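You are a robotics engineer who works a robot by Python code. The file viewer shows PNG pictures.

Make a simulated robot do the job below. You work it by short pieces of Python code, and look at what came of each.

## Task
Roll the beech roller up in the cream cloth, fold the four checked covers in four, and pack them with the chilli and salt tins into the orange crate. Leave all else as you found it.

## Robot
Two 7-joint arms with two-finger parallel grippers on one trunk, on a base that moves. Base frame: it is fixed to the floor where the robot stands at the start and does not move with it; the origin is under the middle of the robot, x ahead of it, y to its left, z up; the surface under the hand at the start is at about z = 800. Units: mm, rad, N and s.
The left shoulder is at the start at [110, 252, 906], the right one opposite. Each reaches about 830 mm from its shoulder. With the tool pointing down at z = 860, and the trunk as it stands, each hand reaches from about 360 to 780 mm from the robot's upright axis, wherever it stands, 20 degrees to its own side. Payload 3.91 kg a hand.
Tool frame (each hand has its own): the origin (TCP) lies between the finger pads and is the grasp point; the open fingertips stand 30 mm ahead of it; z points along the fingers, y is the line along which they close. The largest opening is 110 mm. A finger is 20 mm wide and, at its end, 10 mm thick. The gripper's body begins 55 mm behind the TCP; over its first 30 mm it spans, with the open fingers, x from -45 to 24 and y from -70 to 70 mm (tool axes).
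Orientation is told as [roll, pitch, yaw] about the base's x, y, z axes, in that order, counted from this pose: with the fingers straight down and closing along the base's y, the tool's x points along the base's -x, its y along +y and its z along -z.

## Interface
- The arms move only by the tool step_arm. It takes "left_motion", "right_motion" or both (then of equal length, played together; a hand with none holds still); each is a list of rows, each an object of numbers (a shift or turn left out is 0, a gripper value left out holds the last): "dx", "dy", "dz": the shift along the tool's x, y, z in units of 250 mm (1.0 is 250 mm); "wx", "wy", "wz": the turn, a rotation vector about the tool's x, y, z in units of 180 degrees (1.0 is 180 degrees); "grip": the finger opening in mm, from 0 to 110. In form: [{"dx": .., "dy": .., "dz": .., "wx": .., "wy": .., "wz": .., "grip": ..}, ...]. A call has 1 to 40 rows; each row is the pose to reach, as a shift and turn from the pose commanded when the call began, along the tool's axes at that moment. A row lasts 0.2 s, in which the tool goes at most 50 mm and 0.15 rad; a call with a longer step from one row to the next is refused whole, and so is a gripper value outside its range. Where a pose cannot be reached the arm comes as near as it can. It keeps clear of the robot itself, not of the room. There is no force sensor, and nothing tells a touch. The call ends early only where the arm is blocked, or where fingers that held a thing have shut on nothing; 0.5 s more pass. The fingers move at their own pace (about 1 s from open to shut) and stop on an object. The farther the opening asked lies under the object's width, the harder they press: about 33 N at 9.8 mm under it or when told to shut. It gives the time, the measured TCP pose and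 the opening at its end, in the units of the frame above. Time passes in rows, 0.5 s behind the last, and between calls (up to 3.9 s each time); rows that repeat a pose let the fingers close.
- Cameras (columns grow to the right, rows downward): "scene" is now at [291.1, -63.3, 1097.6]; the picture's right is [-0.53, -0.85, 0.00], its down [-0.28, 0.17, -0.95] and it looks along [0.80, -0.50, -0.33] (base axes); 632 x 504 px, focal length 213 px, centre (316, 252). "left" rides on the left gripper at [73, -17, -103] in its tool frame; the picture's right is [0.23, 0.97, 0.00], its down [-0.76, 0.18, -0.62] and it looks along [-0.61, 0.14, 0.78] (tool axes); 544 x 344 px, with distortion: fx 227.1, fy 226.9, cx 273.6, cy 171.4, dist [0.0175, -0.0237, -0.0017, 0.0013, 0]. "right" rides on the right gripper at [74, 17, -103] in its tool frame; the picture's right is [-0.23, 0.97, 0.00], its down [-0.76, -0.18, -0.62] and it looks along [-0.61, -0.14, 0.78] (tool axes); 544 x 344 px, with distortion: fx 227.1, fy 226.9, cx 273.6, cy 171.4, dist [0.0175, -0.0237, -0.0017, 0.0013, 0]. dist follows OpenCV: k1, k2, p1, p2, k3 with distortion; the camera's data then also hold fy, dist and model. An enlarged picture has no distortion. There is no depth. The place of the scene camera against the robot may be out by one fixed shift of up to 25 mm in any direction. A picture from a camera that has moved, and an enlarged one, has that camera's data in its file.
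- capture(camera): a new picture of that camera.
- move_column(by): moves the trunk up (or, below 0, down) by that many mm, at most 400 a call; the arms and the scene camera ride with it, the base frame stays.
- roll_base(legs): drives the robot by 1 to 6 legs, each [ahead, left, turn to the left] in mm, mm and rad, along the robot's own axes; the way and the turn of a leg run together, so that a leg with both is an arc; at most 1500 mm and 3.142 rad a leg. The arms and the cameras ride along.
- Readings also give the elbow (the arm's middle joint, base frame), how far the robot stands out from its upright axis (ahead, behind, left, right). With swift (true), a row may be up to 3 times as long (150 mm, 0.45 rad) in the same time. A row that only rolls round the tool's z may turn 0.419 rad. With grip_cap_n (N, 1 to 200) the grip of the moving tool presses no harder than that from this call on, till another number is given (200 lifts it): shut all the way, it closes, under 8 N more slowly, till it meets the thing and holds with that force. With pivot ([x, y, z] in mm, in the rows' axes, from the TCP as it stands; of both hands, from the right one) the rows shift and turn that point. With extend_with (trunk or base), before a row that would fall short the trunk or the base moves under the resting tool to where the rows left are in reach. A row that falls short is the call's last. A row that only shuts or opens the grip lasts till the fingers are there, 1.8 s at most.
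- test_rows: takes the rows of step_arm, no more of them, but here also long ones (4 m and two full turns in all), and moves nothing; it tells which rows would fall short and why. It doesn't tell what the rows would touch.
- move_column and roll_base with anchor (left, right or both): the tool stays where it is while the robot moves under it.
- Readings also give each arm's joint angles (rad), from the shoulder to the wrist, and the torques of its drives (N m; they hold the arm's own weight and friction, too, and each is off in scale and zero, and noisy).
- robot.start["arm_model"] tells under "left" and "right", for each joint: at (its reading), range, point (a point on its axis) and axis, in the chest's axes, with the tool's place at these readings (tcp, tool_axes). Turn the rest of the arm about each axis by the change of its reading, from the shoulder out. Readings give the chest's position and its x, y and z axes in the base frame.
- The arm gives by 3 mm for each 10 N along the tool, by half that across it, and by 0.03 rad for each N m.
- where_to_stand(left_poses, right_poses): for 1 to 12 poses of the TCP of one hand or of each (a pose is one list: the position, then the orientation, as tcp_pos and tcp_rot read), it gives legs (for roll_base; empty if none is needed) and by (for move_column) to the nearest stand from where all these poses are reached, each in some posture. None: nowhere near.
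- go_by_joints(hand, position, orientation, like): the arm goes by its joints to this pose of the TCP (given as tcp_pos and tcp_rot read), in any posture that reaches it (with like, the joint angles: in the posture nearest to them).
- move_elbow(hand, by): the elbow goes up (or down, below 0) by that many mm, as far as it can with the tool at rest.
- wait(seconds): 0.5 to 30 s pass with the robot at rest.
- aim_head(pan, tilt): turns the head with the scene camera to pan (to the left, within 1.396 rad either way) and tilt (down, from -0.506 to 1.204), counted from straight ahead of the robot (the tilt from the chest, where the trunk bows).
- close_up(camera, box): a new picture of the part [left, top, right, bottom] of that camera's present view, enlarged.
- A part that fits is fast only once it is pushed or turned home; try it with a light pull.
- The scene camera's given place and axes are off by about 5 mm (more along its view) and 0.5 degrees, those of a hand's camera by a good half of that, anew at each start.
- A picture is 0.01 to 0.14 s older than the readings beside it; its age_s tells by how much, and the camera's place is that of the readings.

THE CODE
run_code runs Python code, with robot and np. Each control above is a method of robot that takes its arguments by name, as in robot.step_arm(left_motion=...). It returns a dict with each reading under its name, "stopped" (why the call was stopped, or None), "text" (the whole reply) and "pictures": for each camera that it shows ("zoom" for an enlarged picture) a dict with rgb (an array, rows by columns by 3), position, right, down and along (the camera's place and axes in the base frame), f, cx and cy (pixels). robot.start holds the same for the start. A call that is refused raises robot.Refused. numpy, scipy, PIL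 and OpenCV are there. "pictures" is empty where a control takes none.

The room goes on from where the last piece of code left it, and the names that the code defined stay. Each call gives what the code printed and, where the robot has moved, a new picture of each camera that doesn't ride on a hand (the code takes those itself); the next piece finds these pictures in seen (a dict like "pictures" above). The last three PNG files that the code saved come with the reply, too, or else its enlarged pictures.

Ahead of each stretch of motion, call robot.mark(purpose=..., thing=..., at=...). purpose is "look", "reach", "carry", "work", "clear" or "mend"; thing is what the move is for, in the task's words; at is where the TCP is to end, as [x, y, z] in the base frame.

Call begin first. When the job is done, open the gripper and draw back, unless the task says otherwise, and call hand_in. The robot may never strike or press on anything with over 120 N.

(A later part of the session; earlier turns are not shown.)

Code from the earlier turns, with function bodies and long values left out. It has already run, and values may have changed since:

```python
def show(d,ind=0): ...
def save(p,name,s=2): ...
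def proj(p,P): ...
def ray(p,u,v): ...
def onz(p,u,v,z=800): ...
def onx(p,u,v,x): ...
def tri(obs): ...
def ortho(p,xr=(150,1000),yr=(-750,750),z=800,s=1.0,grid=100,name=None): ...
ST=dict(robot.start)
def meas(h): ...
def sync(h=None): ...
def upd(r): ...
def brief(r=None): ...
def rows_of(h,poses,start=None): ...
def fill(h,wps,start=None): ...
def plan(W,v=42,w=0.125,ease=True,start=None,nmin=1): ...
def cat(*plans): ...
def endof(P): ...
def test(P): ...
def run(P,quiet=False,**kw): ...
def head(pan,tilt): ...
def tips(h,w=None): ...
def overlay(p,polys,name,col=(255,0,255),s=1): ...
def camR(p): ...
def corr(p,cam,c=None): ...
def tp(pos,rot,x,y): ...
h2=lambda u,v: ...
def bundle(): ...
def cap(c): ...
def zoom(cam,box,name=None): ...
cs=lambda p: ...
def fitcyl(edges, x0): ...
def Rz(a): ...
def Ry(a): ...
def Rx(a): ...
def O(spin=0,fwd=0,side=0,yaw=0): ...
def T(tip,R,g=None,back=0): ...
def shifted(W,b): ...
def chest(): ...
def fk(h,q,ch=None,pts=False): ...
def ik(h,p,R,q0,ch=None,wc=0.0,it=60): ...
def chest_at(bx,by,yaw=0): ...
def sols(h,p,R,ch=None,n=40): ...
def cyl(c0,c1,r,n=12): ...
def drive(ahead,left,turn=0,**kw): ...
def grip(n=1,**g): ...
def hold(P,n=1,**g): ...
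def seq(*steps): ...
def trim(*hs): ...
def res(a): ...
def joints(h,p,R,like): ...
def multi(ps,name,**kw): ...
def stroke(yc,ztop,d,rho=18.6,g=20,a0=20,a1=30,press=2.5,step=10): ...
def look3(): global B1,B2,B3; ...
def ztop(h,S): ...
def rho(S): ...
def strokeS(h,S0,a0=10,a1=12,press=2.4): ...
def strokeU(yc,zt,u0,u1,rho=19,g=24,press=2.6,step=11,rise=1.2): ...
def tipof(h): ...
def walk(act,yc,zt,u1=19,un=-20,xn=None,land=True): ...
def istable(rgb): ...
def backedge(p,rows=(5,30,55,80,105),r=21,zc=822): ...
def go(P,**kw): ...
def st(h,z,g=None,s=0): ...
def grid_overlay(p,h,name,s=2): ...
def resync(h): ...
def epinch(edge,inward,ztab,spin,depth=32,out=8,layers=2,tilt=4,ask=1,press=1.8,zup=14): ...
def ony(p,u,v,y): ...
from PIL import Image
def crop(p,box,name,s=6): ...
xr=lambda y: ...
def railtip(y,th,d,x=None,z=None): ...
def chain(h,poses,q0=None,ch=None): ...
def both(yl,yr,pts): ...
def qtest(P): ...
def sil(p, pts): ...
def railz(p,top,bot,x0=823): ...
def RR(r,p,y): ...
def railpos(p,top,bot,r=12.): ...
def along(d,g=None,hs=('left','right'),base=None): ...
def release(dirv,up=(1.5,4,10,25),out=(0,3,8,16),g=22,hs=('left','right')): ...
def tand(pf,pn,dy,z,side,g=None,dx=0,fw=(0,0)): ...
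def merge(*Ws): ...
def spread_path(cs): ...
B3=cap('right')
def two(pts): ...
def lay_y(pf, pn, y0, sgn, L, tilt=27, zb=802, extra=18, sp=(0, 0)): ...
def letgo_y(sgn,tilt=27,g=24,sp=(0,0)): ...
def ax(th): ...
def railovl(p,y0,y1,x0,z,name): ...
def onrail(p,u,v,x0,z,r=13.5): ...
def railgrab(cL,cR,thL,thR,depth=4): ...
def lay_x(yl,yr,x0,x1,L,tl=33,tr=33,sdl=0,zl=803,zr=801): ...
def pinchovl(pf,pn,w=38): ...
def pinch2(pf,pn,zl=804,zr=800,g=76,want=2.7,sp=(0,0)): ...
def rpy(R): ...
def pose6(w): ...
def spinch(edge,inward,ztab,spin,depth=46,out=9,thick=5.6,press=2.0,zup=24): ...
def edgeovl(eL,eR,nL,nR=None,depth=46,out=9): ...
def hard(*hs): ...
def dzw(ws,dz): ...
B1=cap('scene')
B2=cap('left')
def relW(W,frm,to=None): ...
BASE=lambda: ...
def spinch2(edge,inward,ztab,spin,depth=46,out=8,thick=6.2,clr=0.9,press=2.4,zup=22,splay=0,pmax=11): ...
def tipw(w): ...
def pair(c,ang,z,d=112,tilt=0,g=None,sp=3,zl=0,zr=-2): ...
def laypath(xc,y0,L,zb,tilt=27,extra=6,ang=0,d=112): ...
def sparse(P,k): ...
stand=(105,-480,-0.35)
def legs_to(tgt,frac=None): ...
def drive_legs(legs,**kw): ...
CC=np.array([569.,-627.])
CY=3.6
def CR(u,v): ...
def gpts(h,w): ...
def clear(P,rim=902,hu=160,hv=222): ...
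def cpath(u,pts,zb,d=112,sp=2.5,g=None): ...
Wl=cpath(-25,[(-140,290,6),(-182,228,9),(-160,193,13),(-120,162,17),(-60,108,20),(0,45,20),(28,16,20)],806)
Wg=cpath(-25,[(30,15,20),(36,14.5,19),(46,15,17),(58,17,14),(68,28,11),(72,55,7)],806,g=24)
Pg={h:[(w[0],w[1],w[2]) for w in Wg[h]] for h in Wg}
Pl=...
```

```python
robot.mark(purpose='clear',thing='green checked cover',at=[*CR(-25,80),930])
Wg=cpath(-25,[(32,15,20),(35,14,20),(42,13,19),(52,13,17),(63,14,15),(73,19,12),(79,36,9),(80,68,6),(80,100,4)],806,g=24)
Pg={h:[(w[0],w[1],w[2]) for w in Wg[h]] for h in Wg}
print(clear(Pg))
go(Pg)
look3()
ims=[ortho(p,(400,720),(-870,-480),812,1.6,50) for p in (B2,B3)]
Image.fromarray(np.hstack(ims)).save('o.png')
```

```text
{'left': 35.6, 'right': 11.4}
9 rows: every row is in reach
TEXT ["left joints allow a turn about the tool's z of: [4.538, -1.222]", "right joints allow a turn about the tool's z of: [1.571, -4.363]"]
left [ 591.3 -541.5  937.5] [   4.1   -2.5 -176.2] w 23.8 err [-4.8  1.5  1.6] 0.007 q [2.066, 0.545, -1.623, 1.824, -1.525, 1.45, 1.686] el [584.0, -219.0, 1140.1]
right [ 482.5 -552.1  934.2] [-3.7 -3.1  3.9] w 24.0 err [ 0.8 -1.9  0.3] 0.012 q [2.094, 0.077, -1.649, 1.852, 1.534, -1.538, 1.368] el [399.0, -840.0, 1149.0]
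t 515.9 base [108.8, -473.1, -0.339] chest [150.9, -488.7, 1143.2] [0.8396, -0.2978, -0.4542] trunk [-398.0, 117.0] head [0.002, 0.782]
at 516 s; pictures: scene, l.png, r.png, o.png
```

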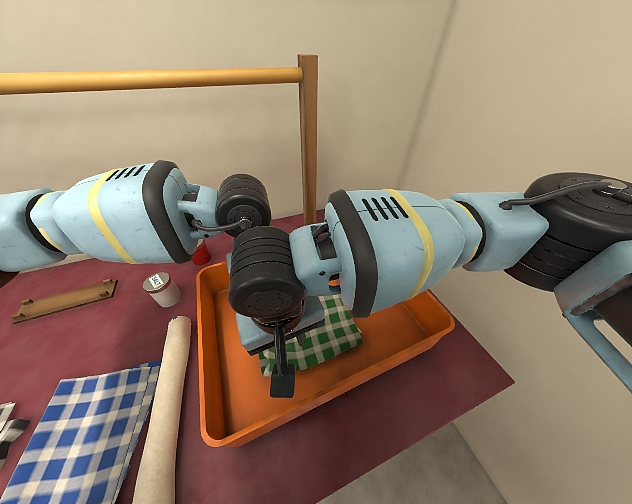

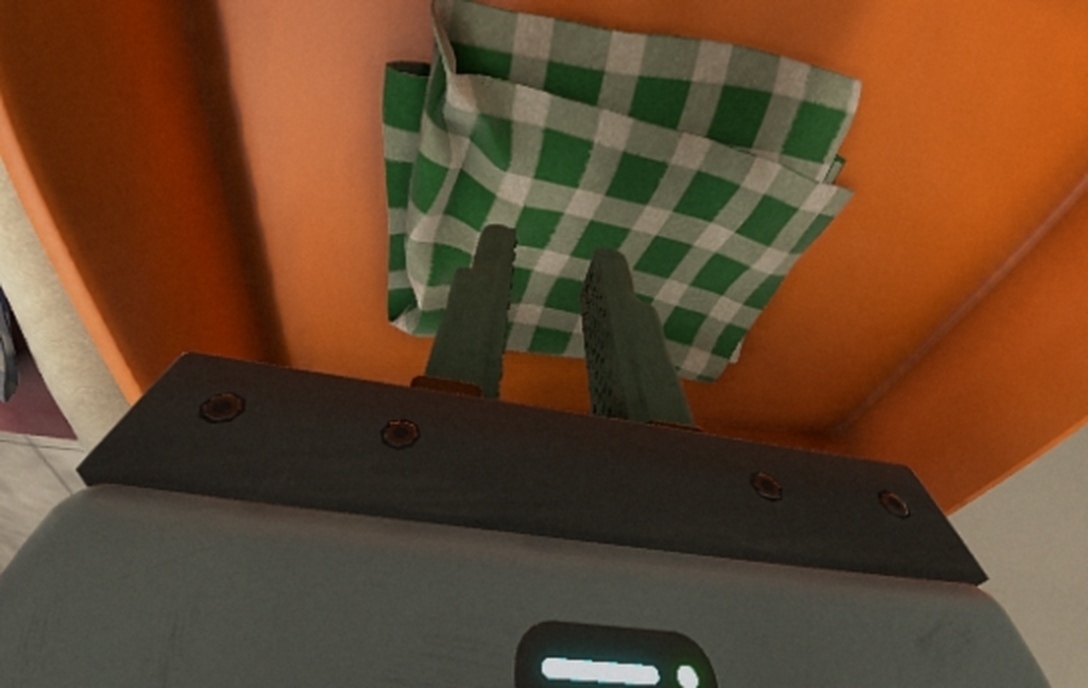

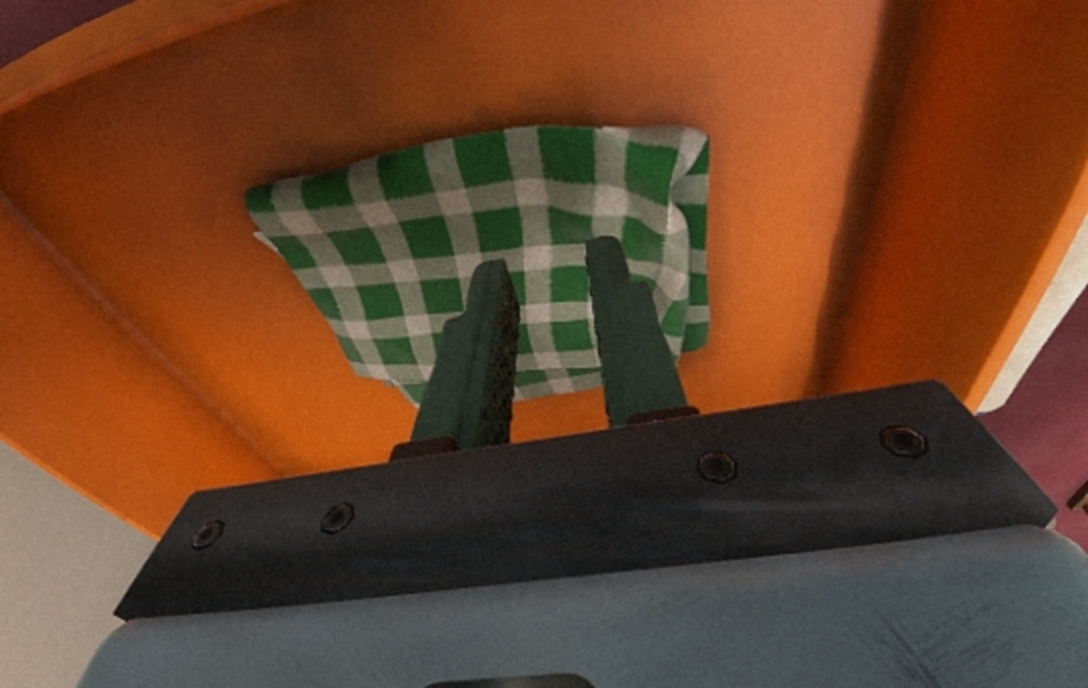

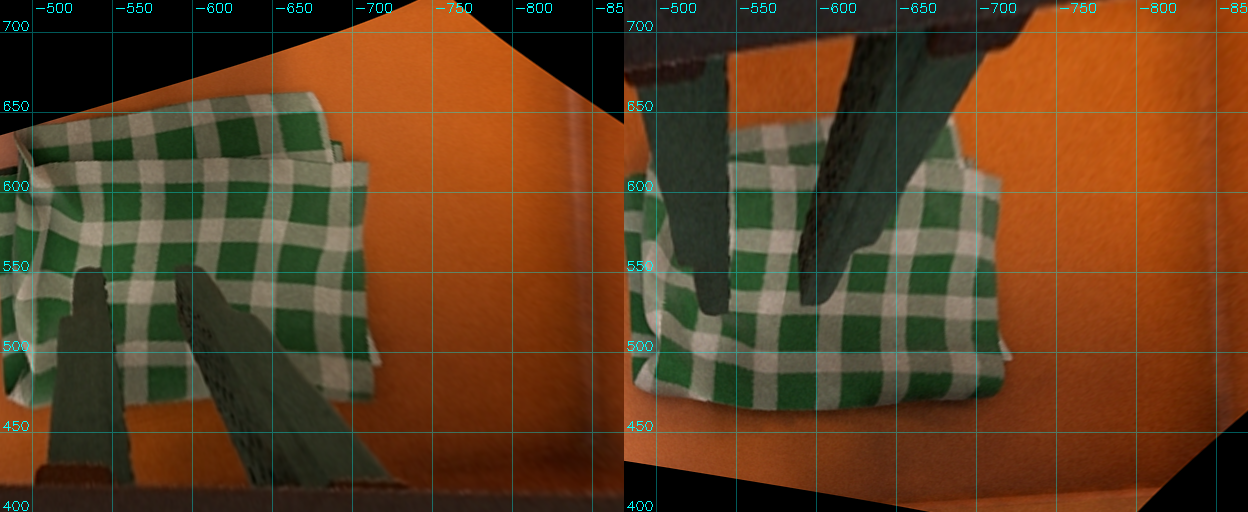

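```python
ortho(B1,(300,700),(-400,150),806,1.8,50,'o.png')
apL,clL=spinch2((368,-122),(1,0),803,270,depth=44,out=8,splay=-3)
apR,clR=spinch2((352,-236),(1,0),801.5,90,depth=44,out=8,splay=3)
print(apL[-1][1][:,2].round(2),apR[-1][1][:,2].round(2))
for st in [(30,-180,0),(50,-200,0),(50,-230,0.0),(60,-200,-0.05),(30,-260,0.0)]:
    Wp={'left':[T([385,-118,945],O(270,5,-4),52),apL[0],apL[2],clL[3],clL[-1]],'right':[T([370,-240,945],O(90,5,4),52),apR[0],apR[2],clR[3],clR[-1]]}
    Wp=merge(Wp,pair((410,-180),84,870,114,tilt=7),pair((440,-185),82,960,114,tilt=3),pair((470,-195),70,1035,114),pair((490,-205),45,1090,114))
    Wr=relW(Wp,st)
    Wr=merge(Wr,relW(pair((525,-690),3,1130,114,tilt=5),stand))
    print(st,qtest(plan(Wr)))
```

```text
[ 0.1 -0.1 -1. ] [ 0.1  0.1 -1. ]
(30, -180, 0) left hand would fall short: row 11, 12, 13, 14, 15, 16, 17, 18 (row 11: joint 1, 7 at its end (1 is at the shoulder); short by 2.0 mm and 0.07 rad; another posture of the arm reaches the last pose; with extend_with the robot looks for a place from which the rows are in reach)
(50, -200, 0) left hand would fall short: row 10, 11, 12, 13, 14, 15, 16, 17, 18 (row 10: joint 1, 7 at its end (1 is at the shoulder); short by 3.0 mm and 0.052 rad; another posture of the arm reaches the last pose; with extend_with the robot looks for a place from which the rows are in reach)
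(50, -230, 0.0) left hand would fall short: row 11, 12, 13, 14, 15, 16, 17, 18 (row 11: joint 1, 7 at its end (1 is at the shoulder); short by 5.0 mm and 0.122 rad; another posture of the arm reaches the last pose; with extend_with the robot looks for a place from which the rows are in reach)
(60, -200, -0.05) left hand would fall short: row 10, 11, 12, 13, 14, 15, 16, 17, 18, 19 (row 10: joint 1, 7 at its end (1 is at the shoulder); short by 6.0 mm and 0.122 rad; another posture of the arm reaches the last pose; with extend_with the robot looks for a place from which the rows are in reach)
(30, -260, 0.0) left hand would fall short: row 12, 13, 14, 15, 16, 17, 18 (row 12: joint 1, 7 at its end (1 is at the shoulder); short by 19.0 mm and 0.035 rad; another posture of the arm reaches the last pose; with extend_with the robot looks for a place from which the rows are in reach)
at 516 s; pictures: scene, o.png
```

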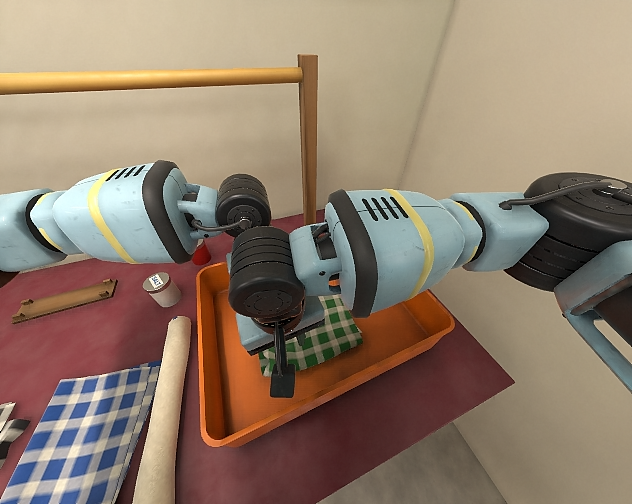

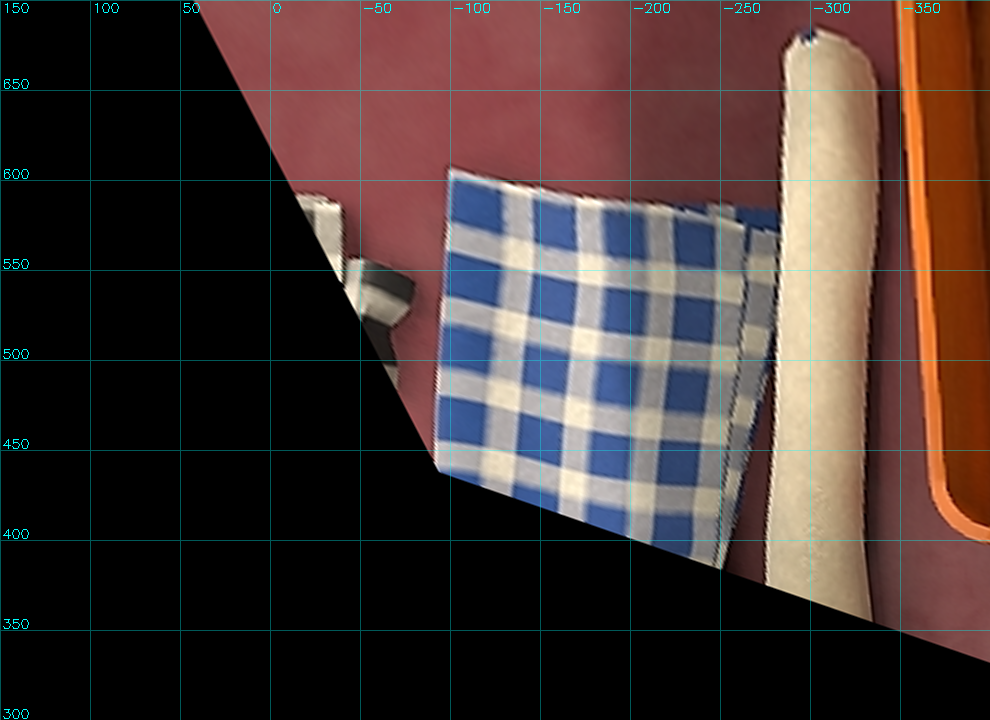

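```python
nb=(np.cos(np.radians(-7)),np.sin(np.radians(-7)))
apL,clL=spinch2((368,-122),nb,803,263,depth=44,out=8,splay=-3)
apR,clR=spinch2((352,-236),nb,801.5,83,depth=44,out=8,splay=3)
for st in [(40,-300,0),(10,-300,0),(40,-360,0.0),(40,-330,0.15),(40,-400,0.15),(20,-420,0.1),(0,-440,0.0),(60,-380,0.3)]:
    Wp={'left':[T([385,-118,945],O(263,5,-4),52),apL[0],apL[2],clL[3],clL[-1]],'right':[T([370,-240,945],O(83,5,4),52),apR[0],apR[2],clR[3],clR[-1]]}
    Wp=merge(Wp,pair((410,-185),82,870,114,tilt=7),pair((440,-190),80,960,114,tilt=3),pair((470,-215),68,1035,114),pair((490,-270),48,1090,114))
    Wr=relW(Wp,st)
    Wr=merge(Wr,relW(pair((525,-690),3,1130,114,tilt=5),stand))
    print(st,qtest(plan(Wr))[:200])
```

```text
(40, -300, 0) every row is in reach
(10, -300, 0) every row is in reach
(40, -360, 0.0) every row is in reach
(40, -330, 0.15) every row is in reach
(40, -400, 0.15) every row is in reach
(20, -420, 0.1) every row is in reach
(0, -440, 0.0) right hand would fall short: row 8, 9, 10, 11, 12, 13, 14, 15, 16, 17, 18, 19, 20, 21, 22, 23 (row 8: the arm would meet the robot's body; short by 9.0 mm and 0.105 rad; another posture of the arm rea
(60, -380, 0.3) every row is in reach
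at 516 s; pictures: scene
```

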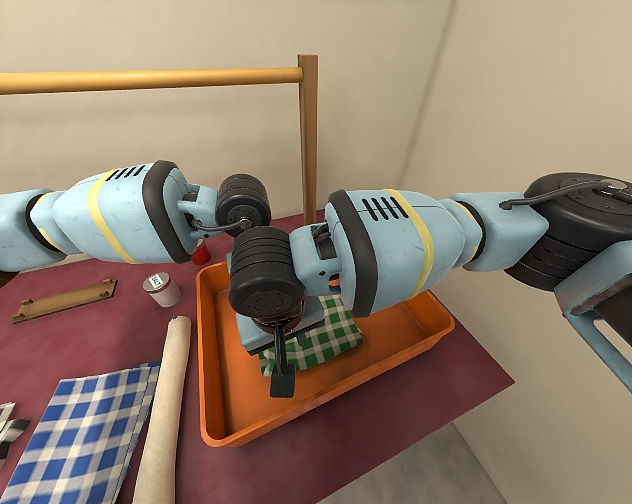

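```python
st=(35,-335,0.03)
robot.mark(purpose='reach',thing='blue checked cover',at=[385,-180,835])
Wr=relW({'left':[T([390,-120,935],O(263,5,-4),52)],'right':[T([375,-238,935],O(83,5,4),52)]},st)
cmid=(tipw(Wr['left'][0])+tipw(Wr['right'][0]))[:2]/2; print(cmid)
W=merge(pair(CR(-35,100),14,936,116,g=34,sp=3),Wr)
P=plan(W); print(clear(P))
go(P,quiet=True)
drive_legs(legs_to(st))
look3()
a=ortho(B2,(320,620),(-300,-70),808,2.5,20); b=ortho(B3,(320,620),(-300,-70),808,2.5,20)
Image.fromarray(np.hstack([a,b])).save('o.png')
```

```text
[ 489.2 -452.9]
{'left': 30.4, 'right': 38.0}
10 rows: every row is in reach
left [ 378.4 -119.6  966.4] [  5.5  -3.2 -96.8] w 52.0 err [-6.   0.3  1.6] 0.005 q [2.157, 1.016, -1.623, 2.442, -1.569, 1.473, 2.857] el [280.1, 189.9, 1157.9]
right [ 370.3 -241.8  965.1] [-4.8 -5.  82.8] w 51.0 err [0.9 0.3 0.3] 0.011 q [2.114, 0.023, -1.576, 1.925, 1.525, -1.504, 0.49] el [432.0, -554.1, 1160.1]
t 520.6 base [32.0, -337.0, 0.03] chest [75.7, -333.9, 1145.0] [0.892, 0.0233, -0.4514] trunk [-399.0, 115.0] head [0.002, 0.782]
at 521 s; pictures: scene, l.png, r.png, o.png
```

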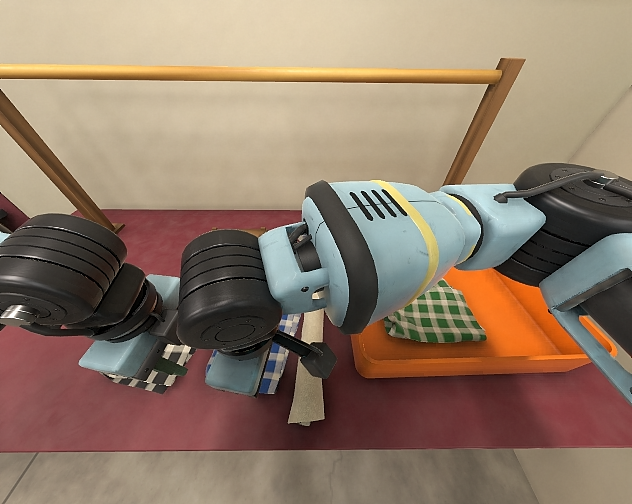

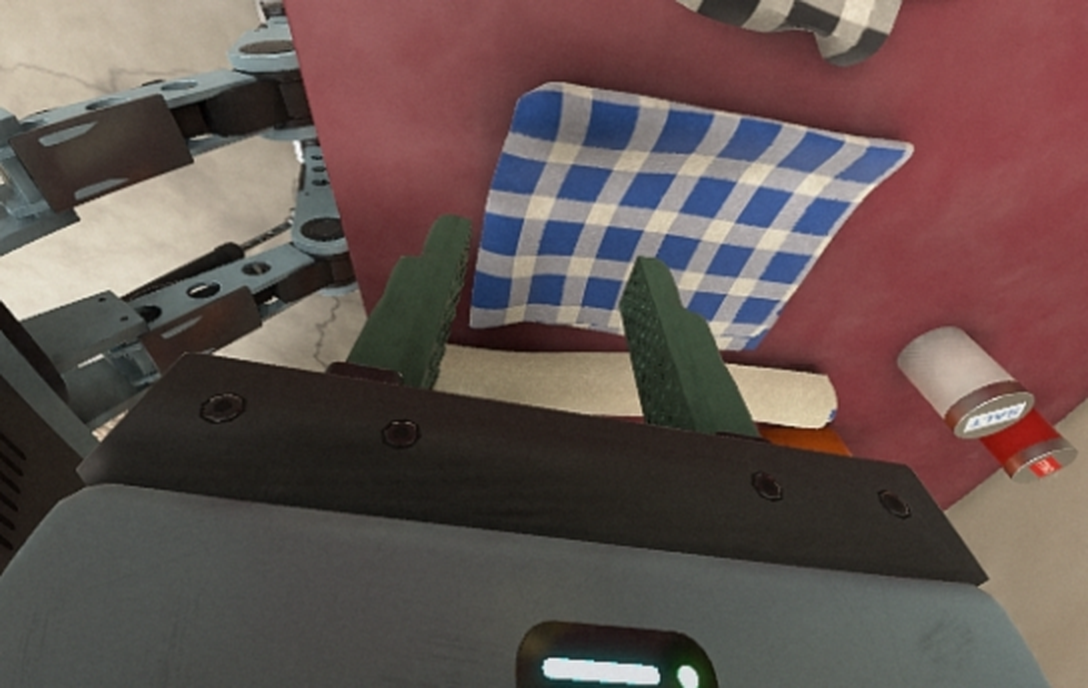

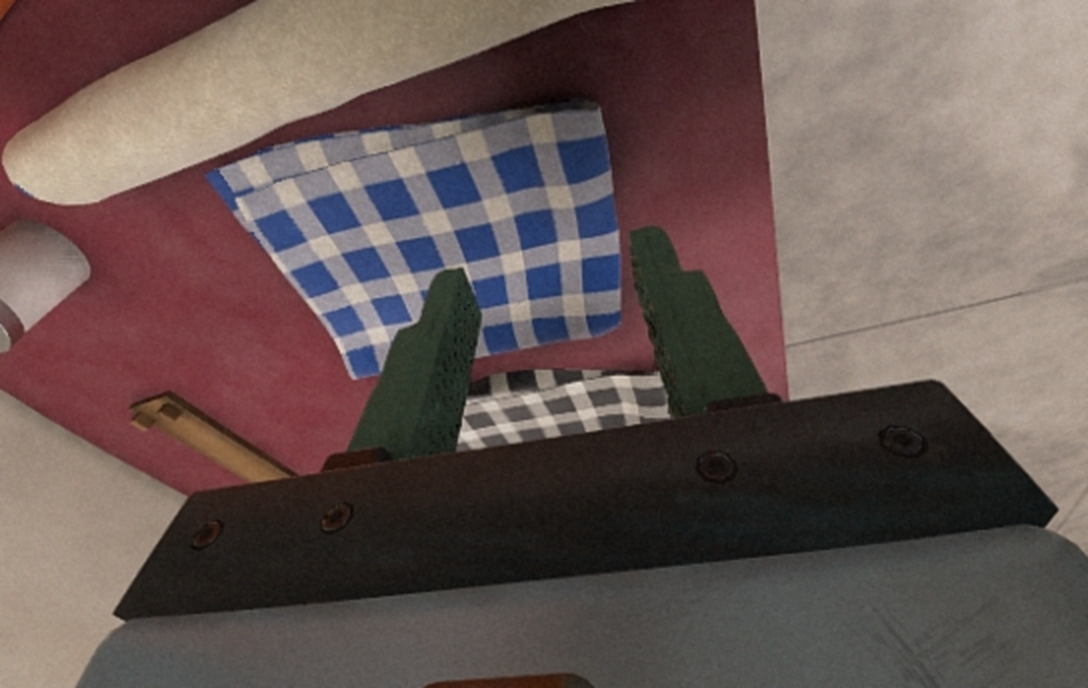

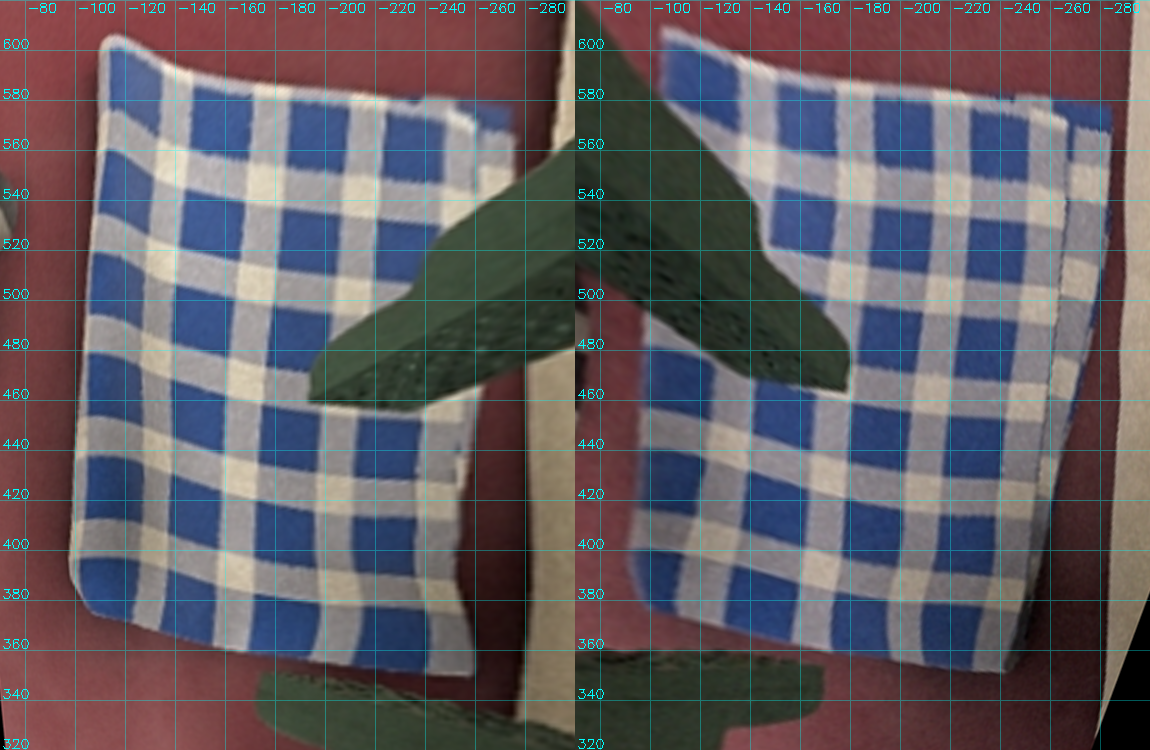

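```python
trim()
a_=-9; nb=(np.cos(np.radians(a_)),np.sin(np.radians(a_)))
apL,clL=spinch2((371,-116.5),nb,802.5,270+a_,depth=46,out=9,splay=-2.7)
apR,clR=spinch2((351,-228),nb,801.5,90+a_,depth=46,out=9,splay=2.7)
P=plan({'left':apL,'right':apR},v=[34,12,4])
print(qtest(cat(P,{'left':clL,'right':clR})))
go(P)
look3()
```

```text
every row is in reach
8 rows: every row is in reach
TEXT ["left joints allow a turn about the tool's z of: [5.934, -0.175]", "right joints allow a turn about the tool's z of: [2.793, -3.491]"]
left [ 387.  -117.2  835.4] [  5.   -2.5 -99. ] w 54.8 err [-0.   0.4  1.2] 0.006 q [1.881, 0.972, -1.813, 2.335, -1.969, 1.299, 2.815] el [288.0, 181.8, 1095.1]
right [ 367.4 -230.8  835.5] [-5.  -3.2 81.2] w 54.0 err [0.8 1.1 2.3] 0.010 q [1.923, -0.052, -1.813, 1.815, 1.293, -1.367, 0.534] el [427.1, -530.1, 1089.8]
t 522.4 base [31.9, -336.8, 0.03] chest [75.7, -334.1, 1144.8] [0.8919, 0.0236, -0.4517] trunk [-399.0, 115.0] head [0.002, 0.782]
at 522 s; pictures: scene, l.png, r.png
```

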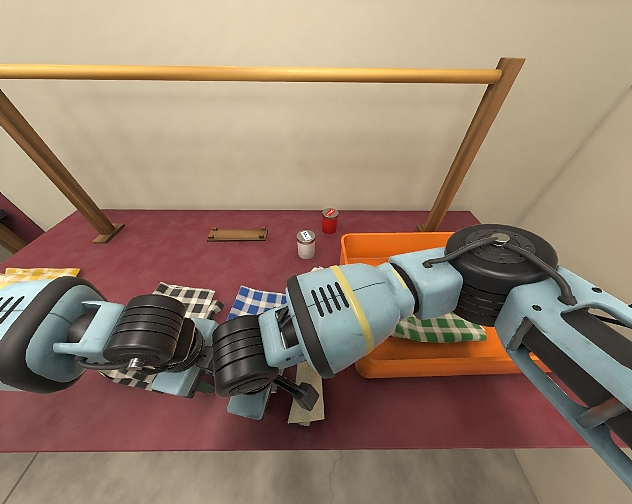

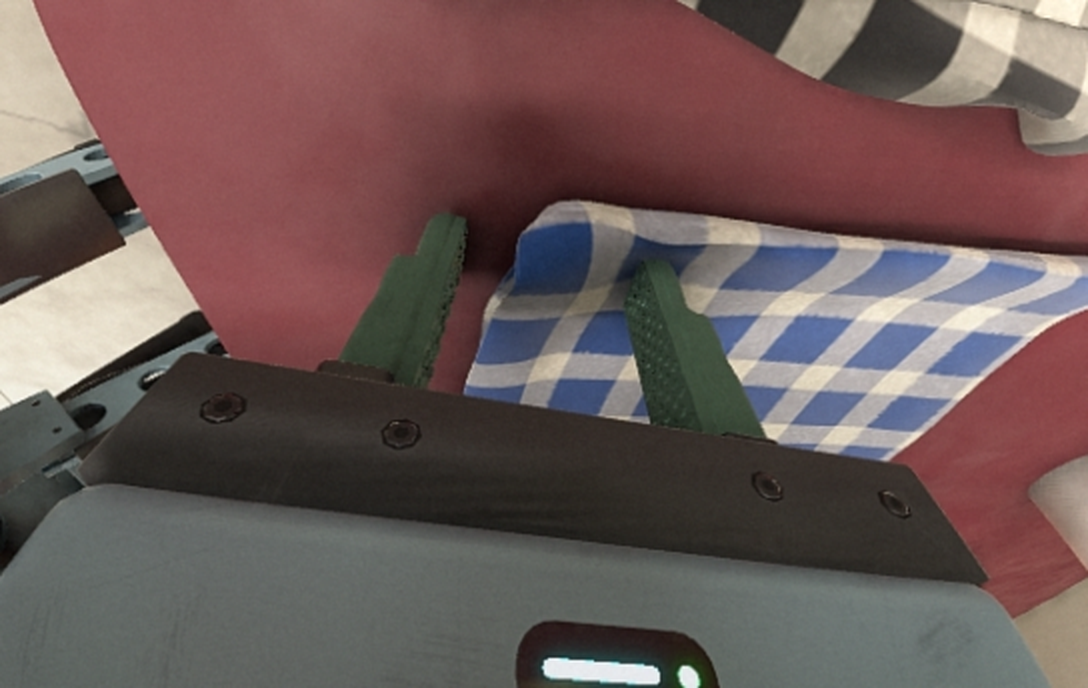

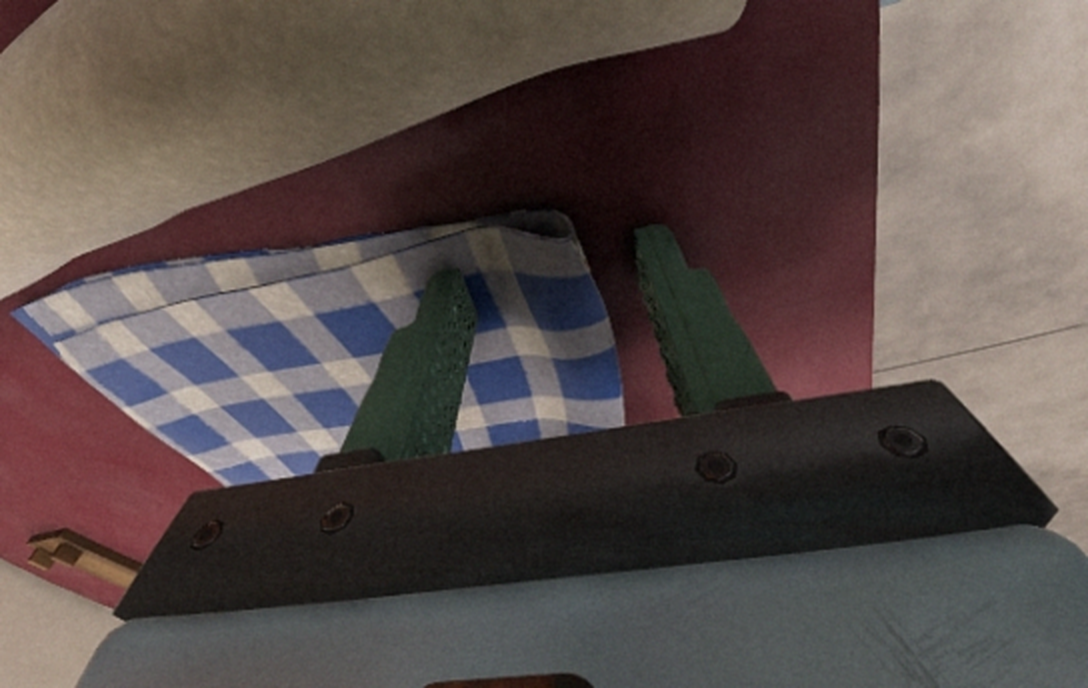

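```python
run({'left':dzw(clL,-1.3),'right':dzw(clR,-0.1)})
print(tipof('left'),tipof('right'))
wl,wr=ST['left_gripper_width'],ST['right_gripper_width']
if min(wl,wr)>3.4:
    robot.mark(purpose='carry',thing='blue checked cover',at=[*CR(-25,80),865])
    cb=(tipof('left')+tipof('right'))[:2]/2
    go(plan(pair(cb+[14,4],80,868,113.3,tilt=7,sp=2.7),v=22))
look3()
Z1=zoom('left',[200,20,400,200],'z1.png'); Z2=zoom('right',[150,40,370,220],'z2.png')
```

```text
TEXT ["left joints allow a turn about the tool's z of: [6.109, -0.175]", "right joints allow a turn about the tool's z of: [2.793, -3.665]"]
left [ 407.5 -121.4  836.8] [ 11.   -2.5 -99.4] w 4.4 err [ 0.4 -0.6  1. ] 0.004 q [1.866, 0.969, -1.798, 2.33, -2.075, 1.272, 2.831] el [289.1, 180.7, 1091.9]
right [ 387.3 -233.2  837.9] [-11.5  -3.4  81.6] w 4.0 err [0.7 1.9 1.9] 0.015 q [1.955, -0.063, -1.841, 1.819, 1.213, -1.389, 0.562] el [427.0, -527.2, 1098.9]
t 524.9 base [31.9, -336.8, 0.03] chest [75.6, -334.0, 1144.7] [0.8918, 0.0235, -0.4518] trunk [-399.0, 115.0] head [0.002, 0.782]
[ 412.5 -123.1  806.4] [ 392.5 -234.6  806.6]
4 rows: every row is in reach
TEXT ["left joints allow a turn about the tool's z of: [5.76, -0.175]", "right joints allow a turn about the tool's z of: [2.793, -3.491]"]
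left [ 422.6 -116.5  897.9] [   7.2   -2.9 -100. ] w 4.2 err [-0.4  0.5  0.2] 0.007 q [2.004, 0.976, -1.712, 2.293, -1.794, 1.358, 2.716] el [291.0, 183.0, 1125.0]
right [ 403.8 -230.6  896.5] [-7.1 -3.3 80.4] w 3.8 err [1.  0.8 0.8] 0.011 q [2.028, -0.028, -1.717, 1.784, 1.391, -1.433, 0.459] el [431.0, -538.0, 1128.9]
t 526.2 base [31.9, -336.8, 0.03] chest [75.6, -333.8, 1146.0] [0.8925, 0.0235, -0.4504] trunk [-399.0, 115.0] head [0.002, 0.782]
at 526 s; pictures: scene, r.png, z1.png, z2.png
```

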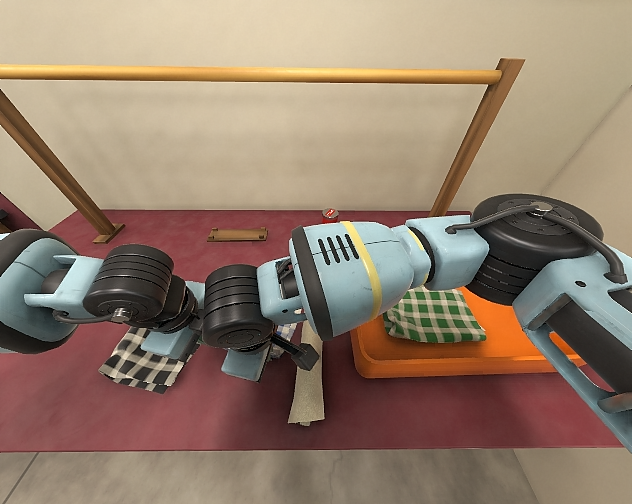

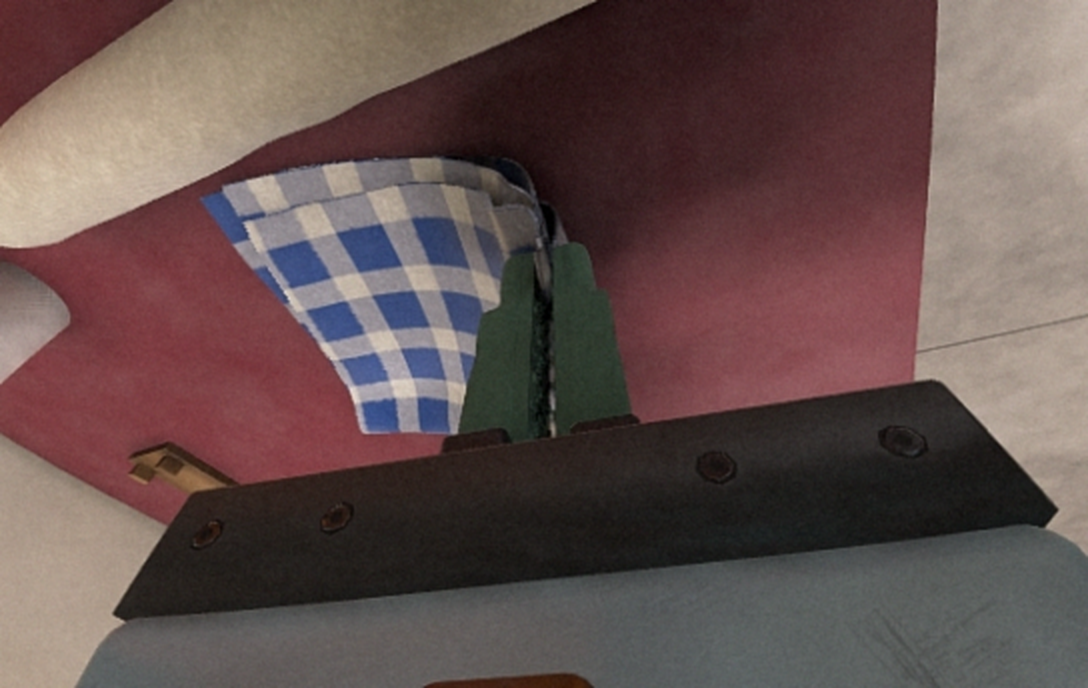

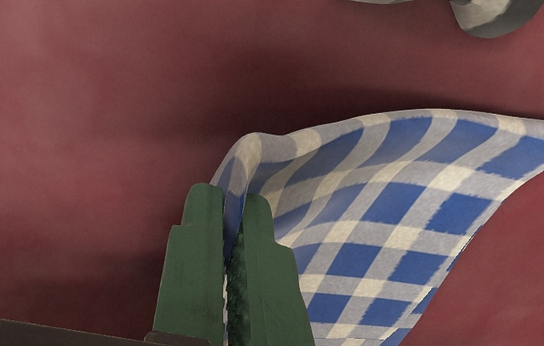

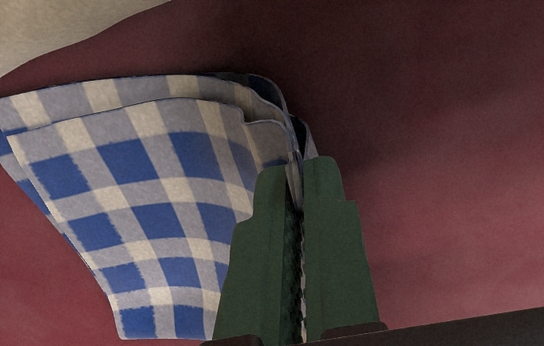

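```python
stand=(105,-480,-0.36)
Wrel=relW(pair(CR(-25,-50),CY,1130,113,tilt=6,sp=2.5),stand)
W1=merge(pair((455,-172),79,950,113.3,tilt=4,sp=2.7),pair((495,-190),70,1035,113.3,tilt=1,sp=2.7),pair((508,-255),48,1110,113,tilt=2,sp=2.6),Wrel)
P1=plan(W1,v=36,w=0.11)
print([tipw(Wrel[h][0]).round(0) for h in Wrel])
go(P1,quiet=True)
look3()
print(ST['left_gripper_width'],ST['right_gripper_width'])
```

```text
[array([ 567., -328., 1130.]), array([ 466., -377., 1128.])]
14 rows: every row is in reach
4.2 3.8
at 530 s; pictures: scene, l.png, r.png
```

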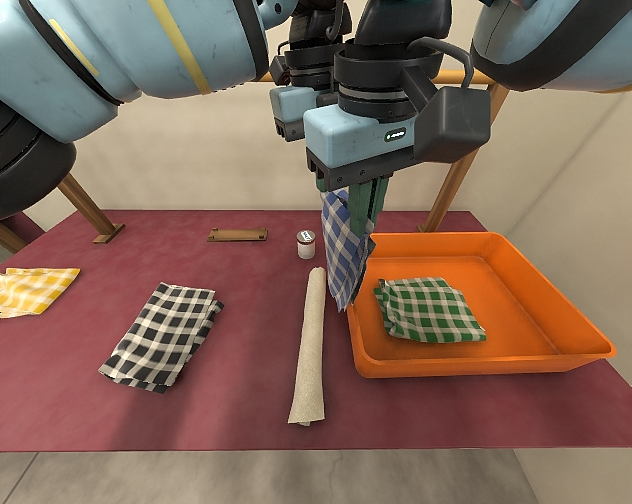

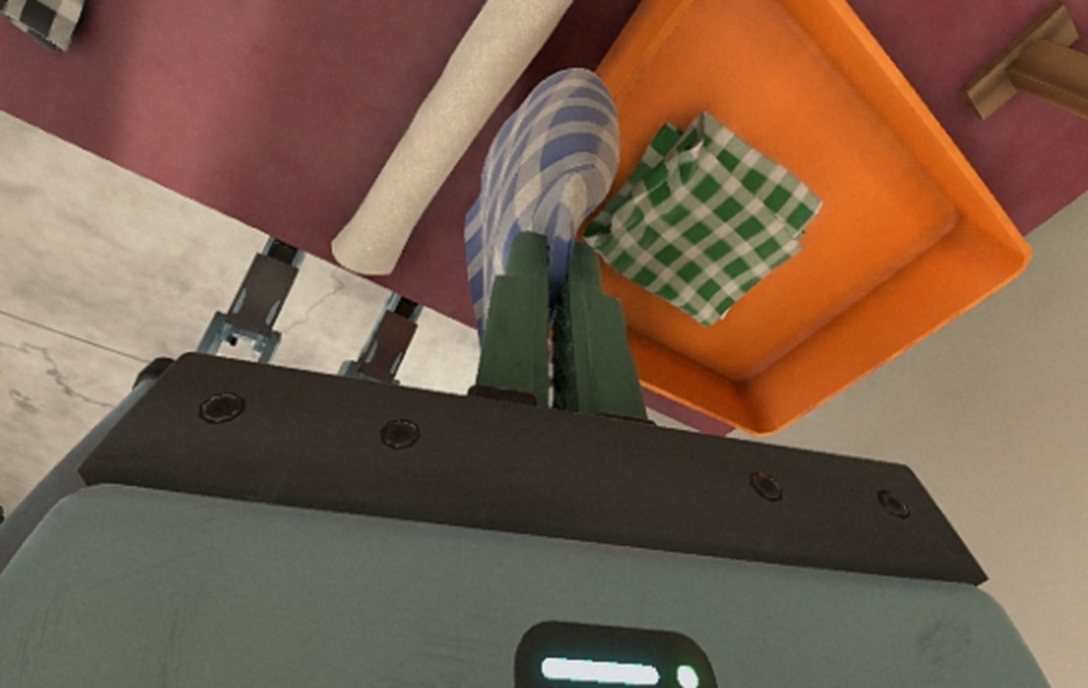

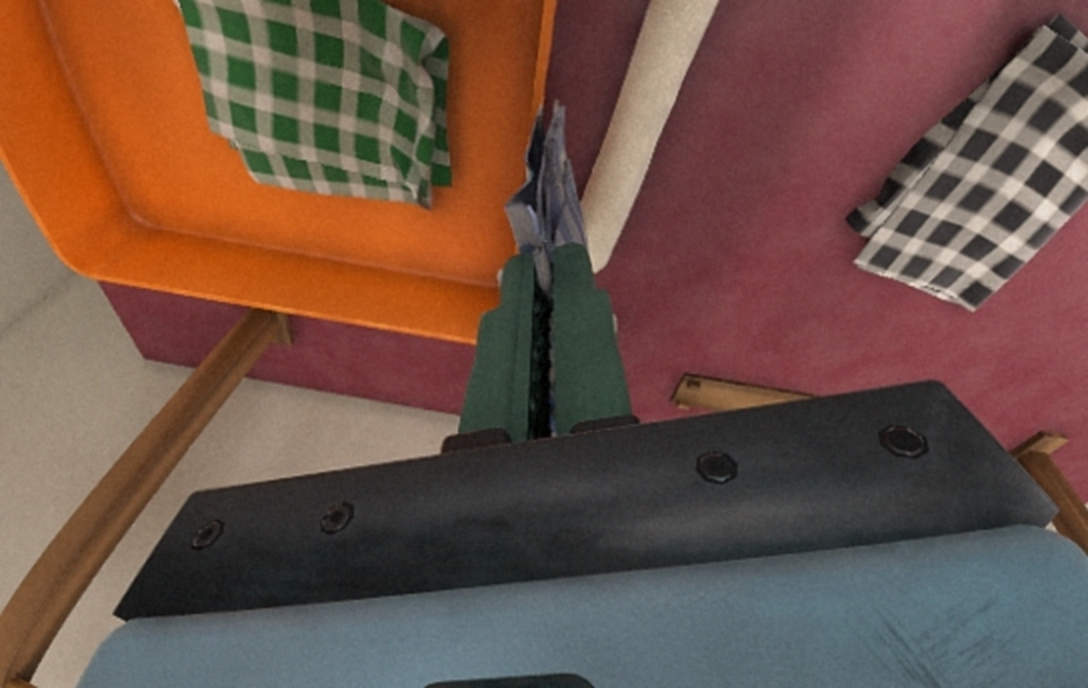

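```python
print(tri([(B1,339,312),(B3,557/2,100/2)]),tri([(B1,353,304),(B3,541/2,110/2)]))
Z1=zoom('scene',[362,255,500,365],'z1.png')
Z2=zoom('left',[285,45,425,170],'z2.png')
Z3=zoom('right',[80,0,245,115],'z3.png')
```

```text
(array([ 483.6, -377.1,  888.5]), [10.3, 10.3]) (array([ 475.9, -392.4,  937.2]), [3.1, 3.1])
at 531 s; pictures: z1.png, z2.png, z3.png
```

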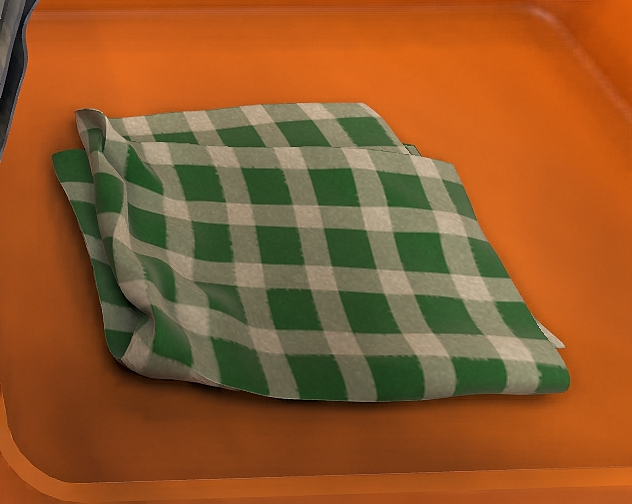

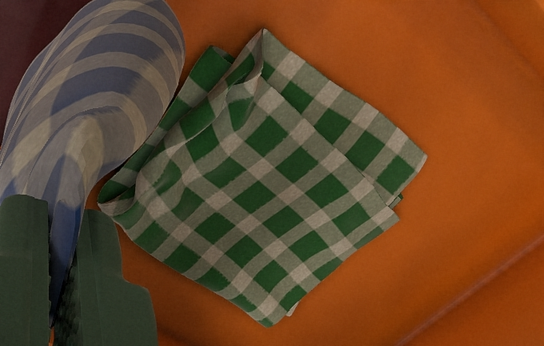

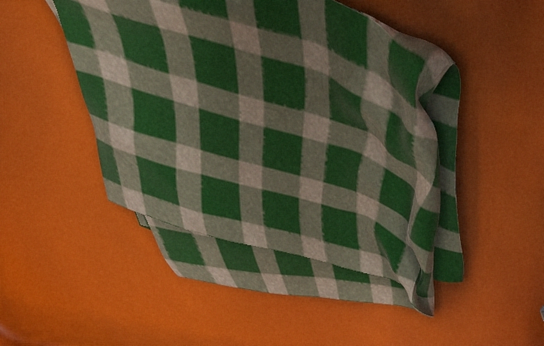

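```python
drive_legs(legs_to(stand))
look3()
ims=[ortho(p,(350,800),(-930,-340),902,0.9,50) for p in (B1,B2,B3)]
ims2=[ortho(p,(350,800),(-930,-340),812,0.9,50) for p in (B1,B2,B3)]
Image.fromarray(np.vstack([np.hstack(ims),np.hstack(ims2)])).save('o.png')
Z1=zoom('scene',[290,170,420,345],'z1.png')
```

```text
left [ 608.5 -663.  1159.5] [   5.6   -2.8 -175.8] w 4.2 err [ 3.4 -1.2 -0.3] 0.009 q [2.365, 0.12, -1.407, 1.154, -1.292, 1.784, 1.534] el [550.0, -358.9, 1249.0]
right [ 493.  -672.9 1158.6] [-5.8 -3.3  4.5] w 3.8 err [ 3.1 -2.3  0.8] 0.015 q [2.498, 0.34, -1.471, 1.733, 1.943, -1.792, 1.012] el [323.0, -911.0, 1283.0]
t 533.6 base [103.0, -476.6, -0.347] chest [148.4, -492.5, 1146.0] [0.8395, -0.3039, -0.4505] trunk [-400.0, 114.0] head [0.002, 0.782]
at 536 s; pictures: scene, r.png, o.png, z1.png
```

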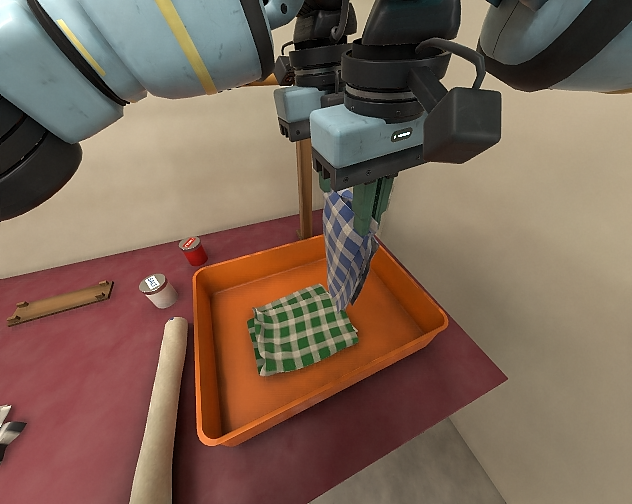

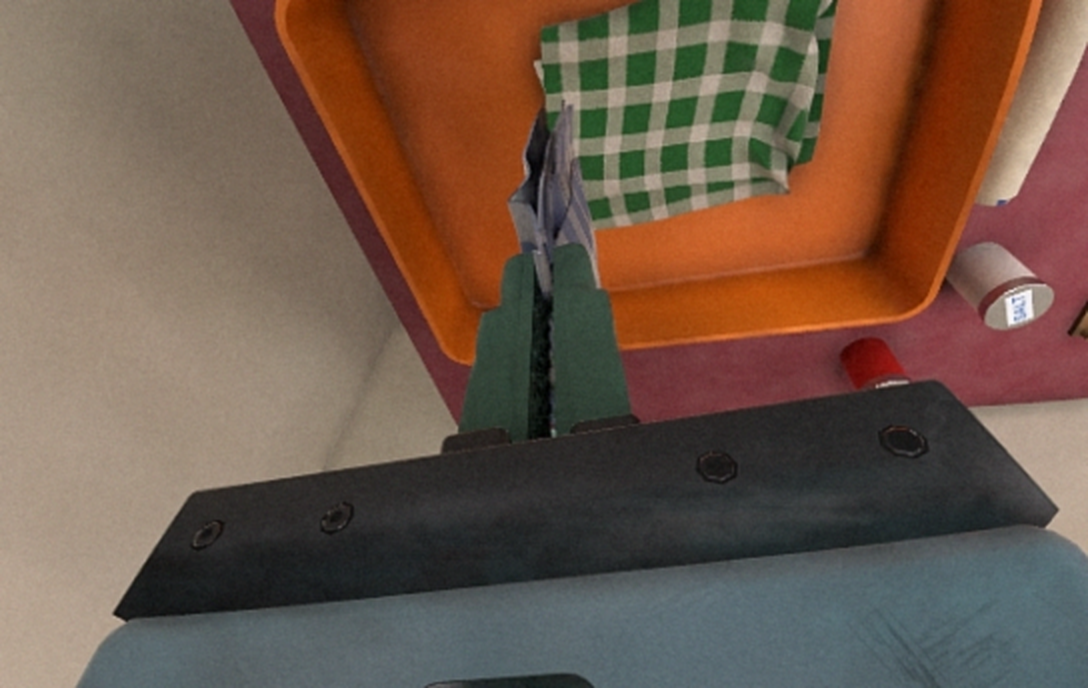

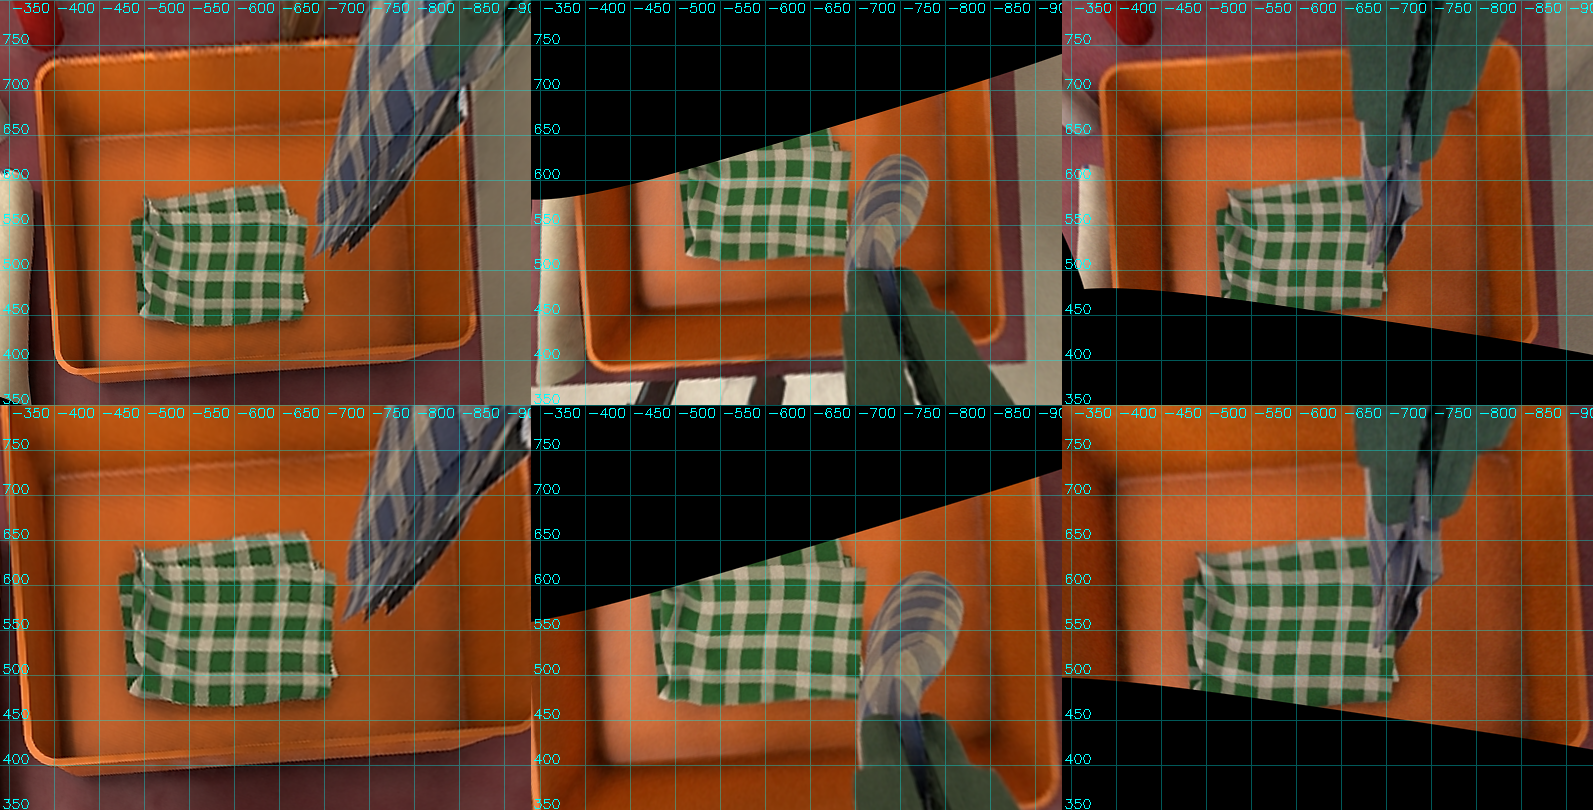

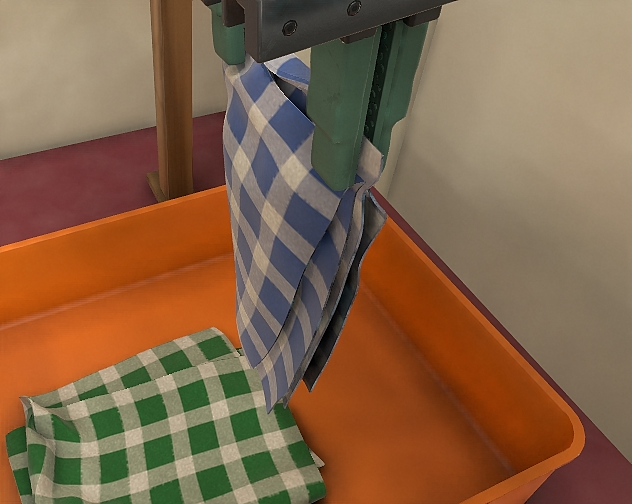

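```python
trim()
Pl=plan(cpath(-22,[(-80,275,13),(-112,220,19),(-100,193,20),(-62,165,20),(-3,112,20),(55,54,21),(77,27,22)],806,d=114),v=[30,24,20,28,30,28,18])
print(clear(Pl))
robot.mark(purpose='carry',thing='blue checked cover',at=[*CR(-22,77),861])
go(Pl)
look3()
```

```text
{'left': 37.6, 'right': 20.9}
17 rows: every row is in reach
TEXT ["left joints allow a turn about the tool's z of: [4.538, -1.396]", "right joints allow a turn about the tool's z of: [1.571, -4.363]"]
left [ 597.7 -534.5  861.7] [  21.5   -2.4 -177. ] w 4.2 err [-2.   2.2  0.9] 0.011 q [1.819, 0.737, -1.604, 1.918, -1.751, 1.082, 1.595] el [564.1, -160.8, 1079.2]
right [ 487.5 -542.2  858.6] [-21.9  -3.2   4.5] w 3.8 err [ 4.2  1.8 -0.2] 0.016 q [2.059, -0.194, -1.899, 1.627, 1.456, -1.606, 1.419] el [412.0, -758.1, 1135.0]
t 539.8 base [103.0, -476.7, -0.347] chest [148.3, -492.3, 1146.5] [0.8399, -0.3044, -0.4494] trunk [-400.0, 114.0] head [0.002, 0.782]
at 540 s; pictures: scene, l.png, r.png
```

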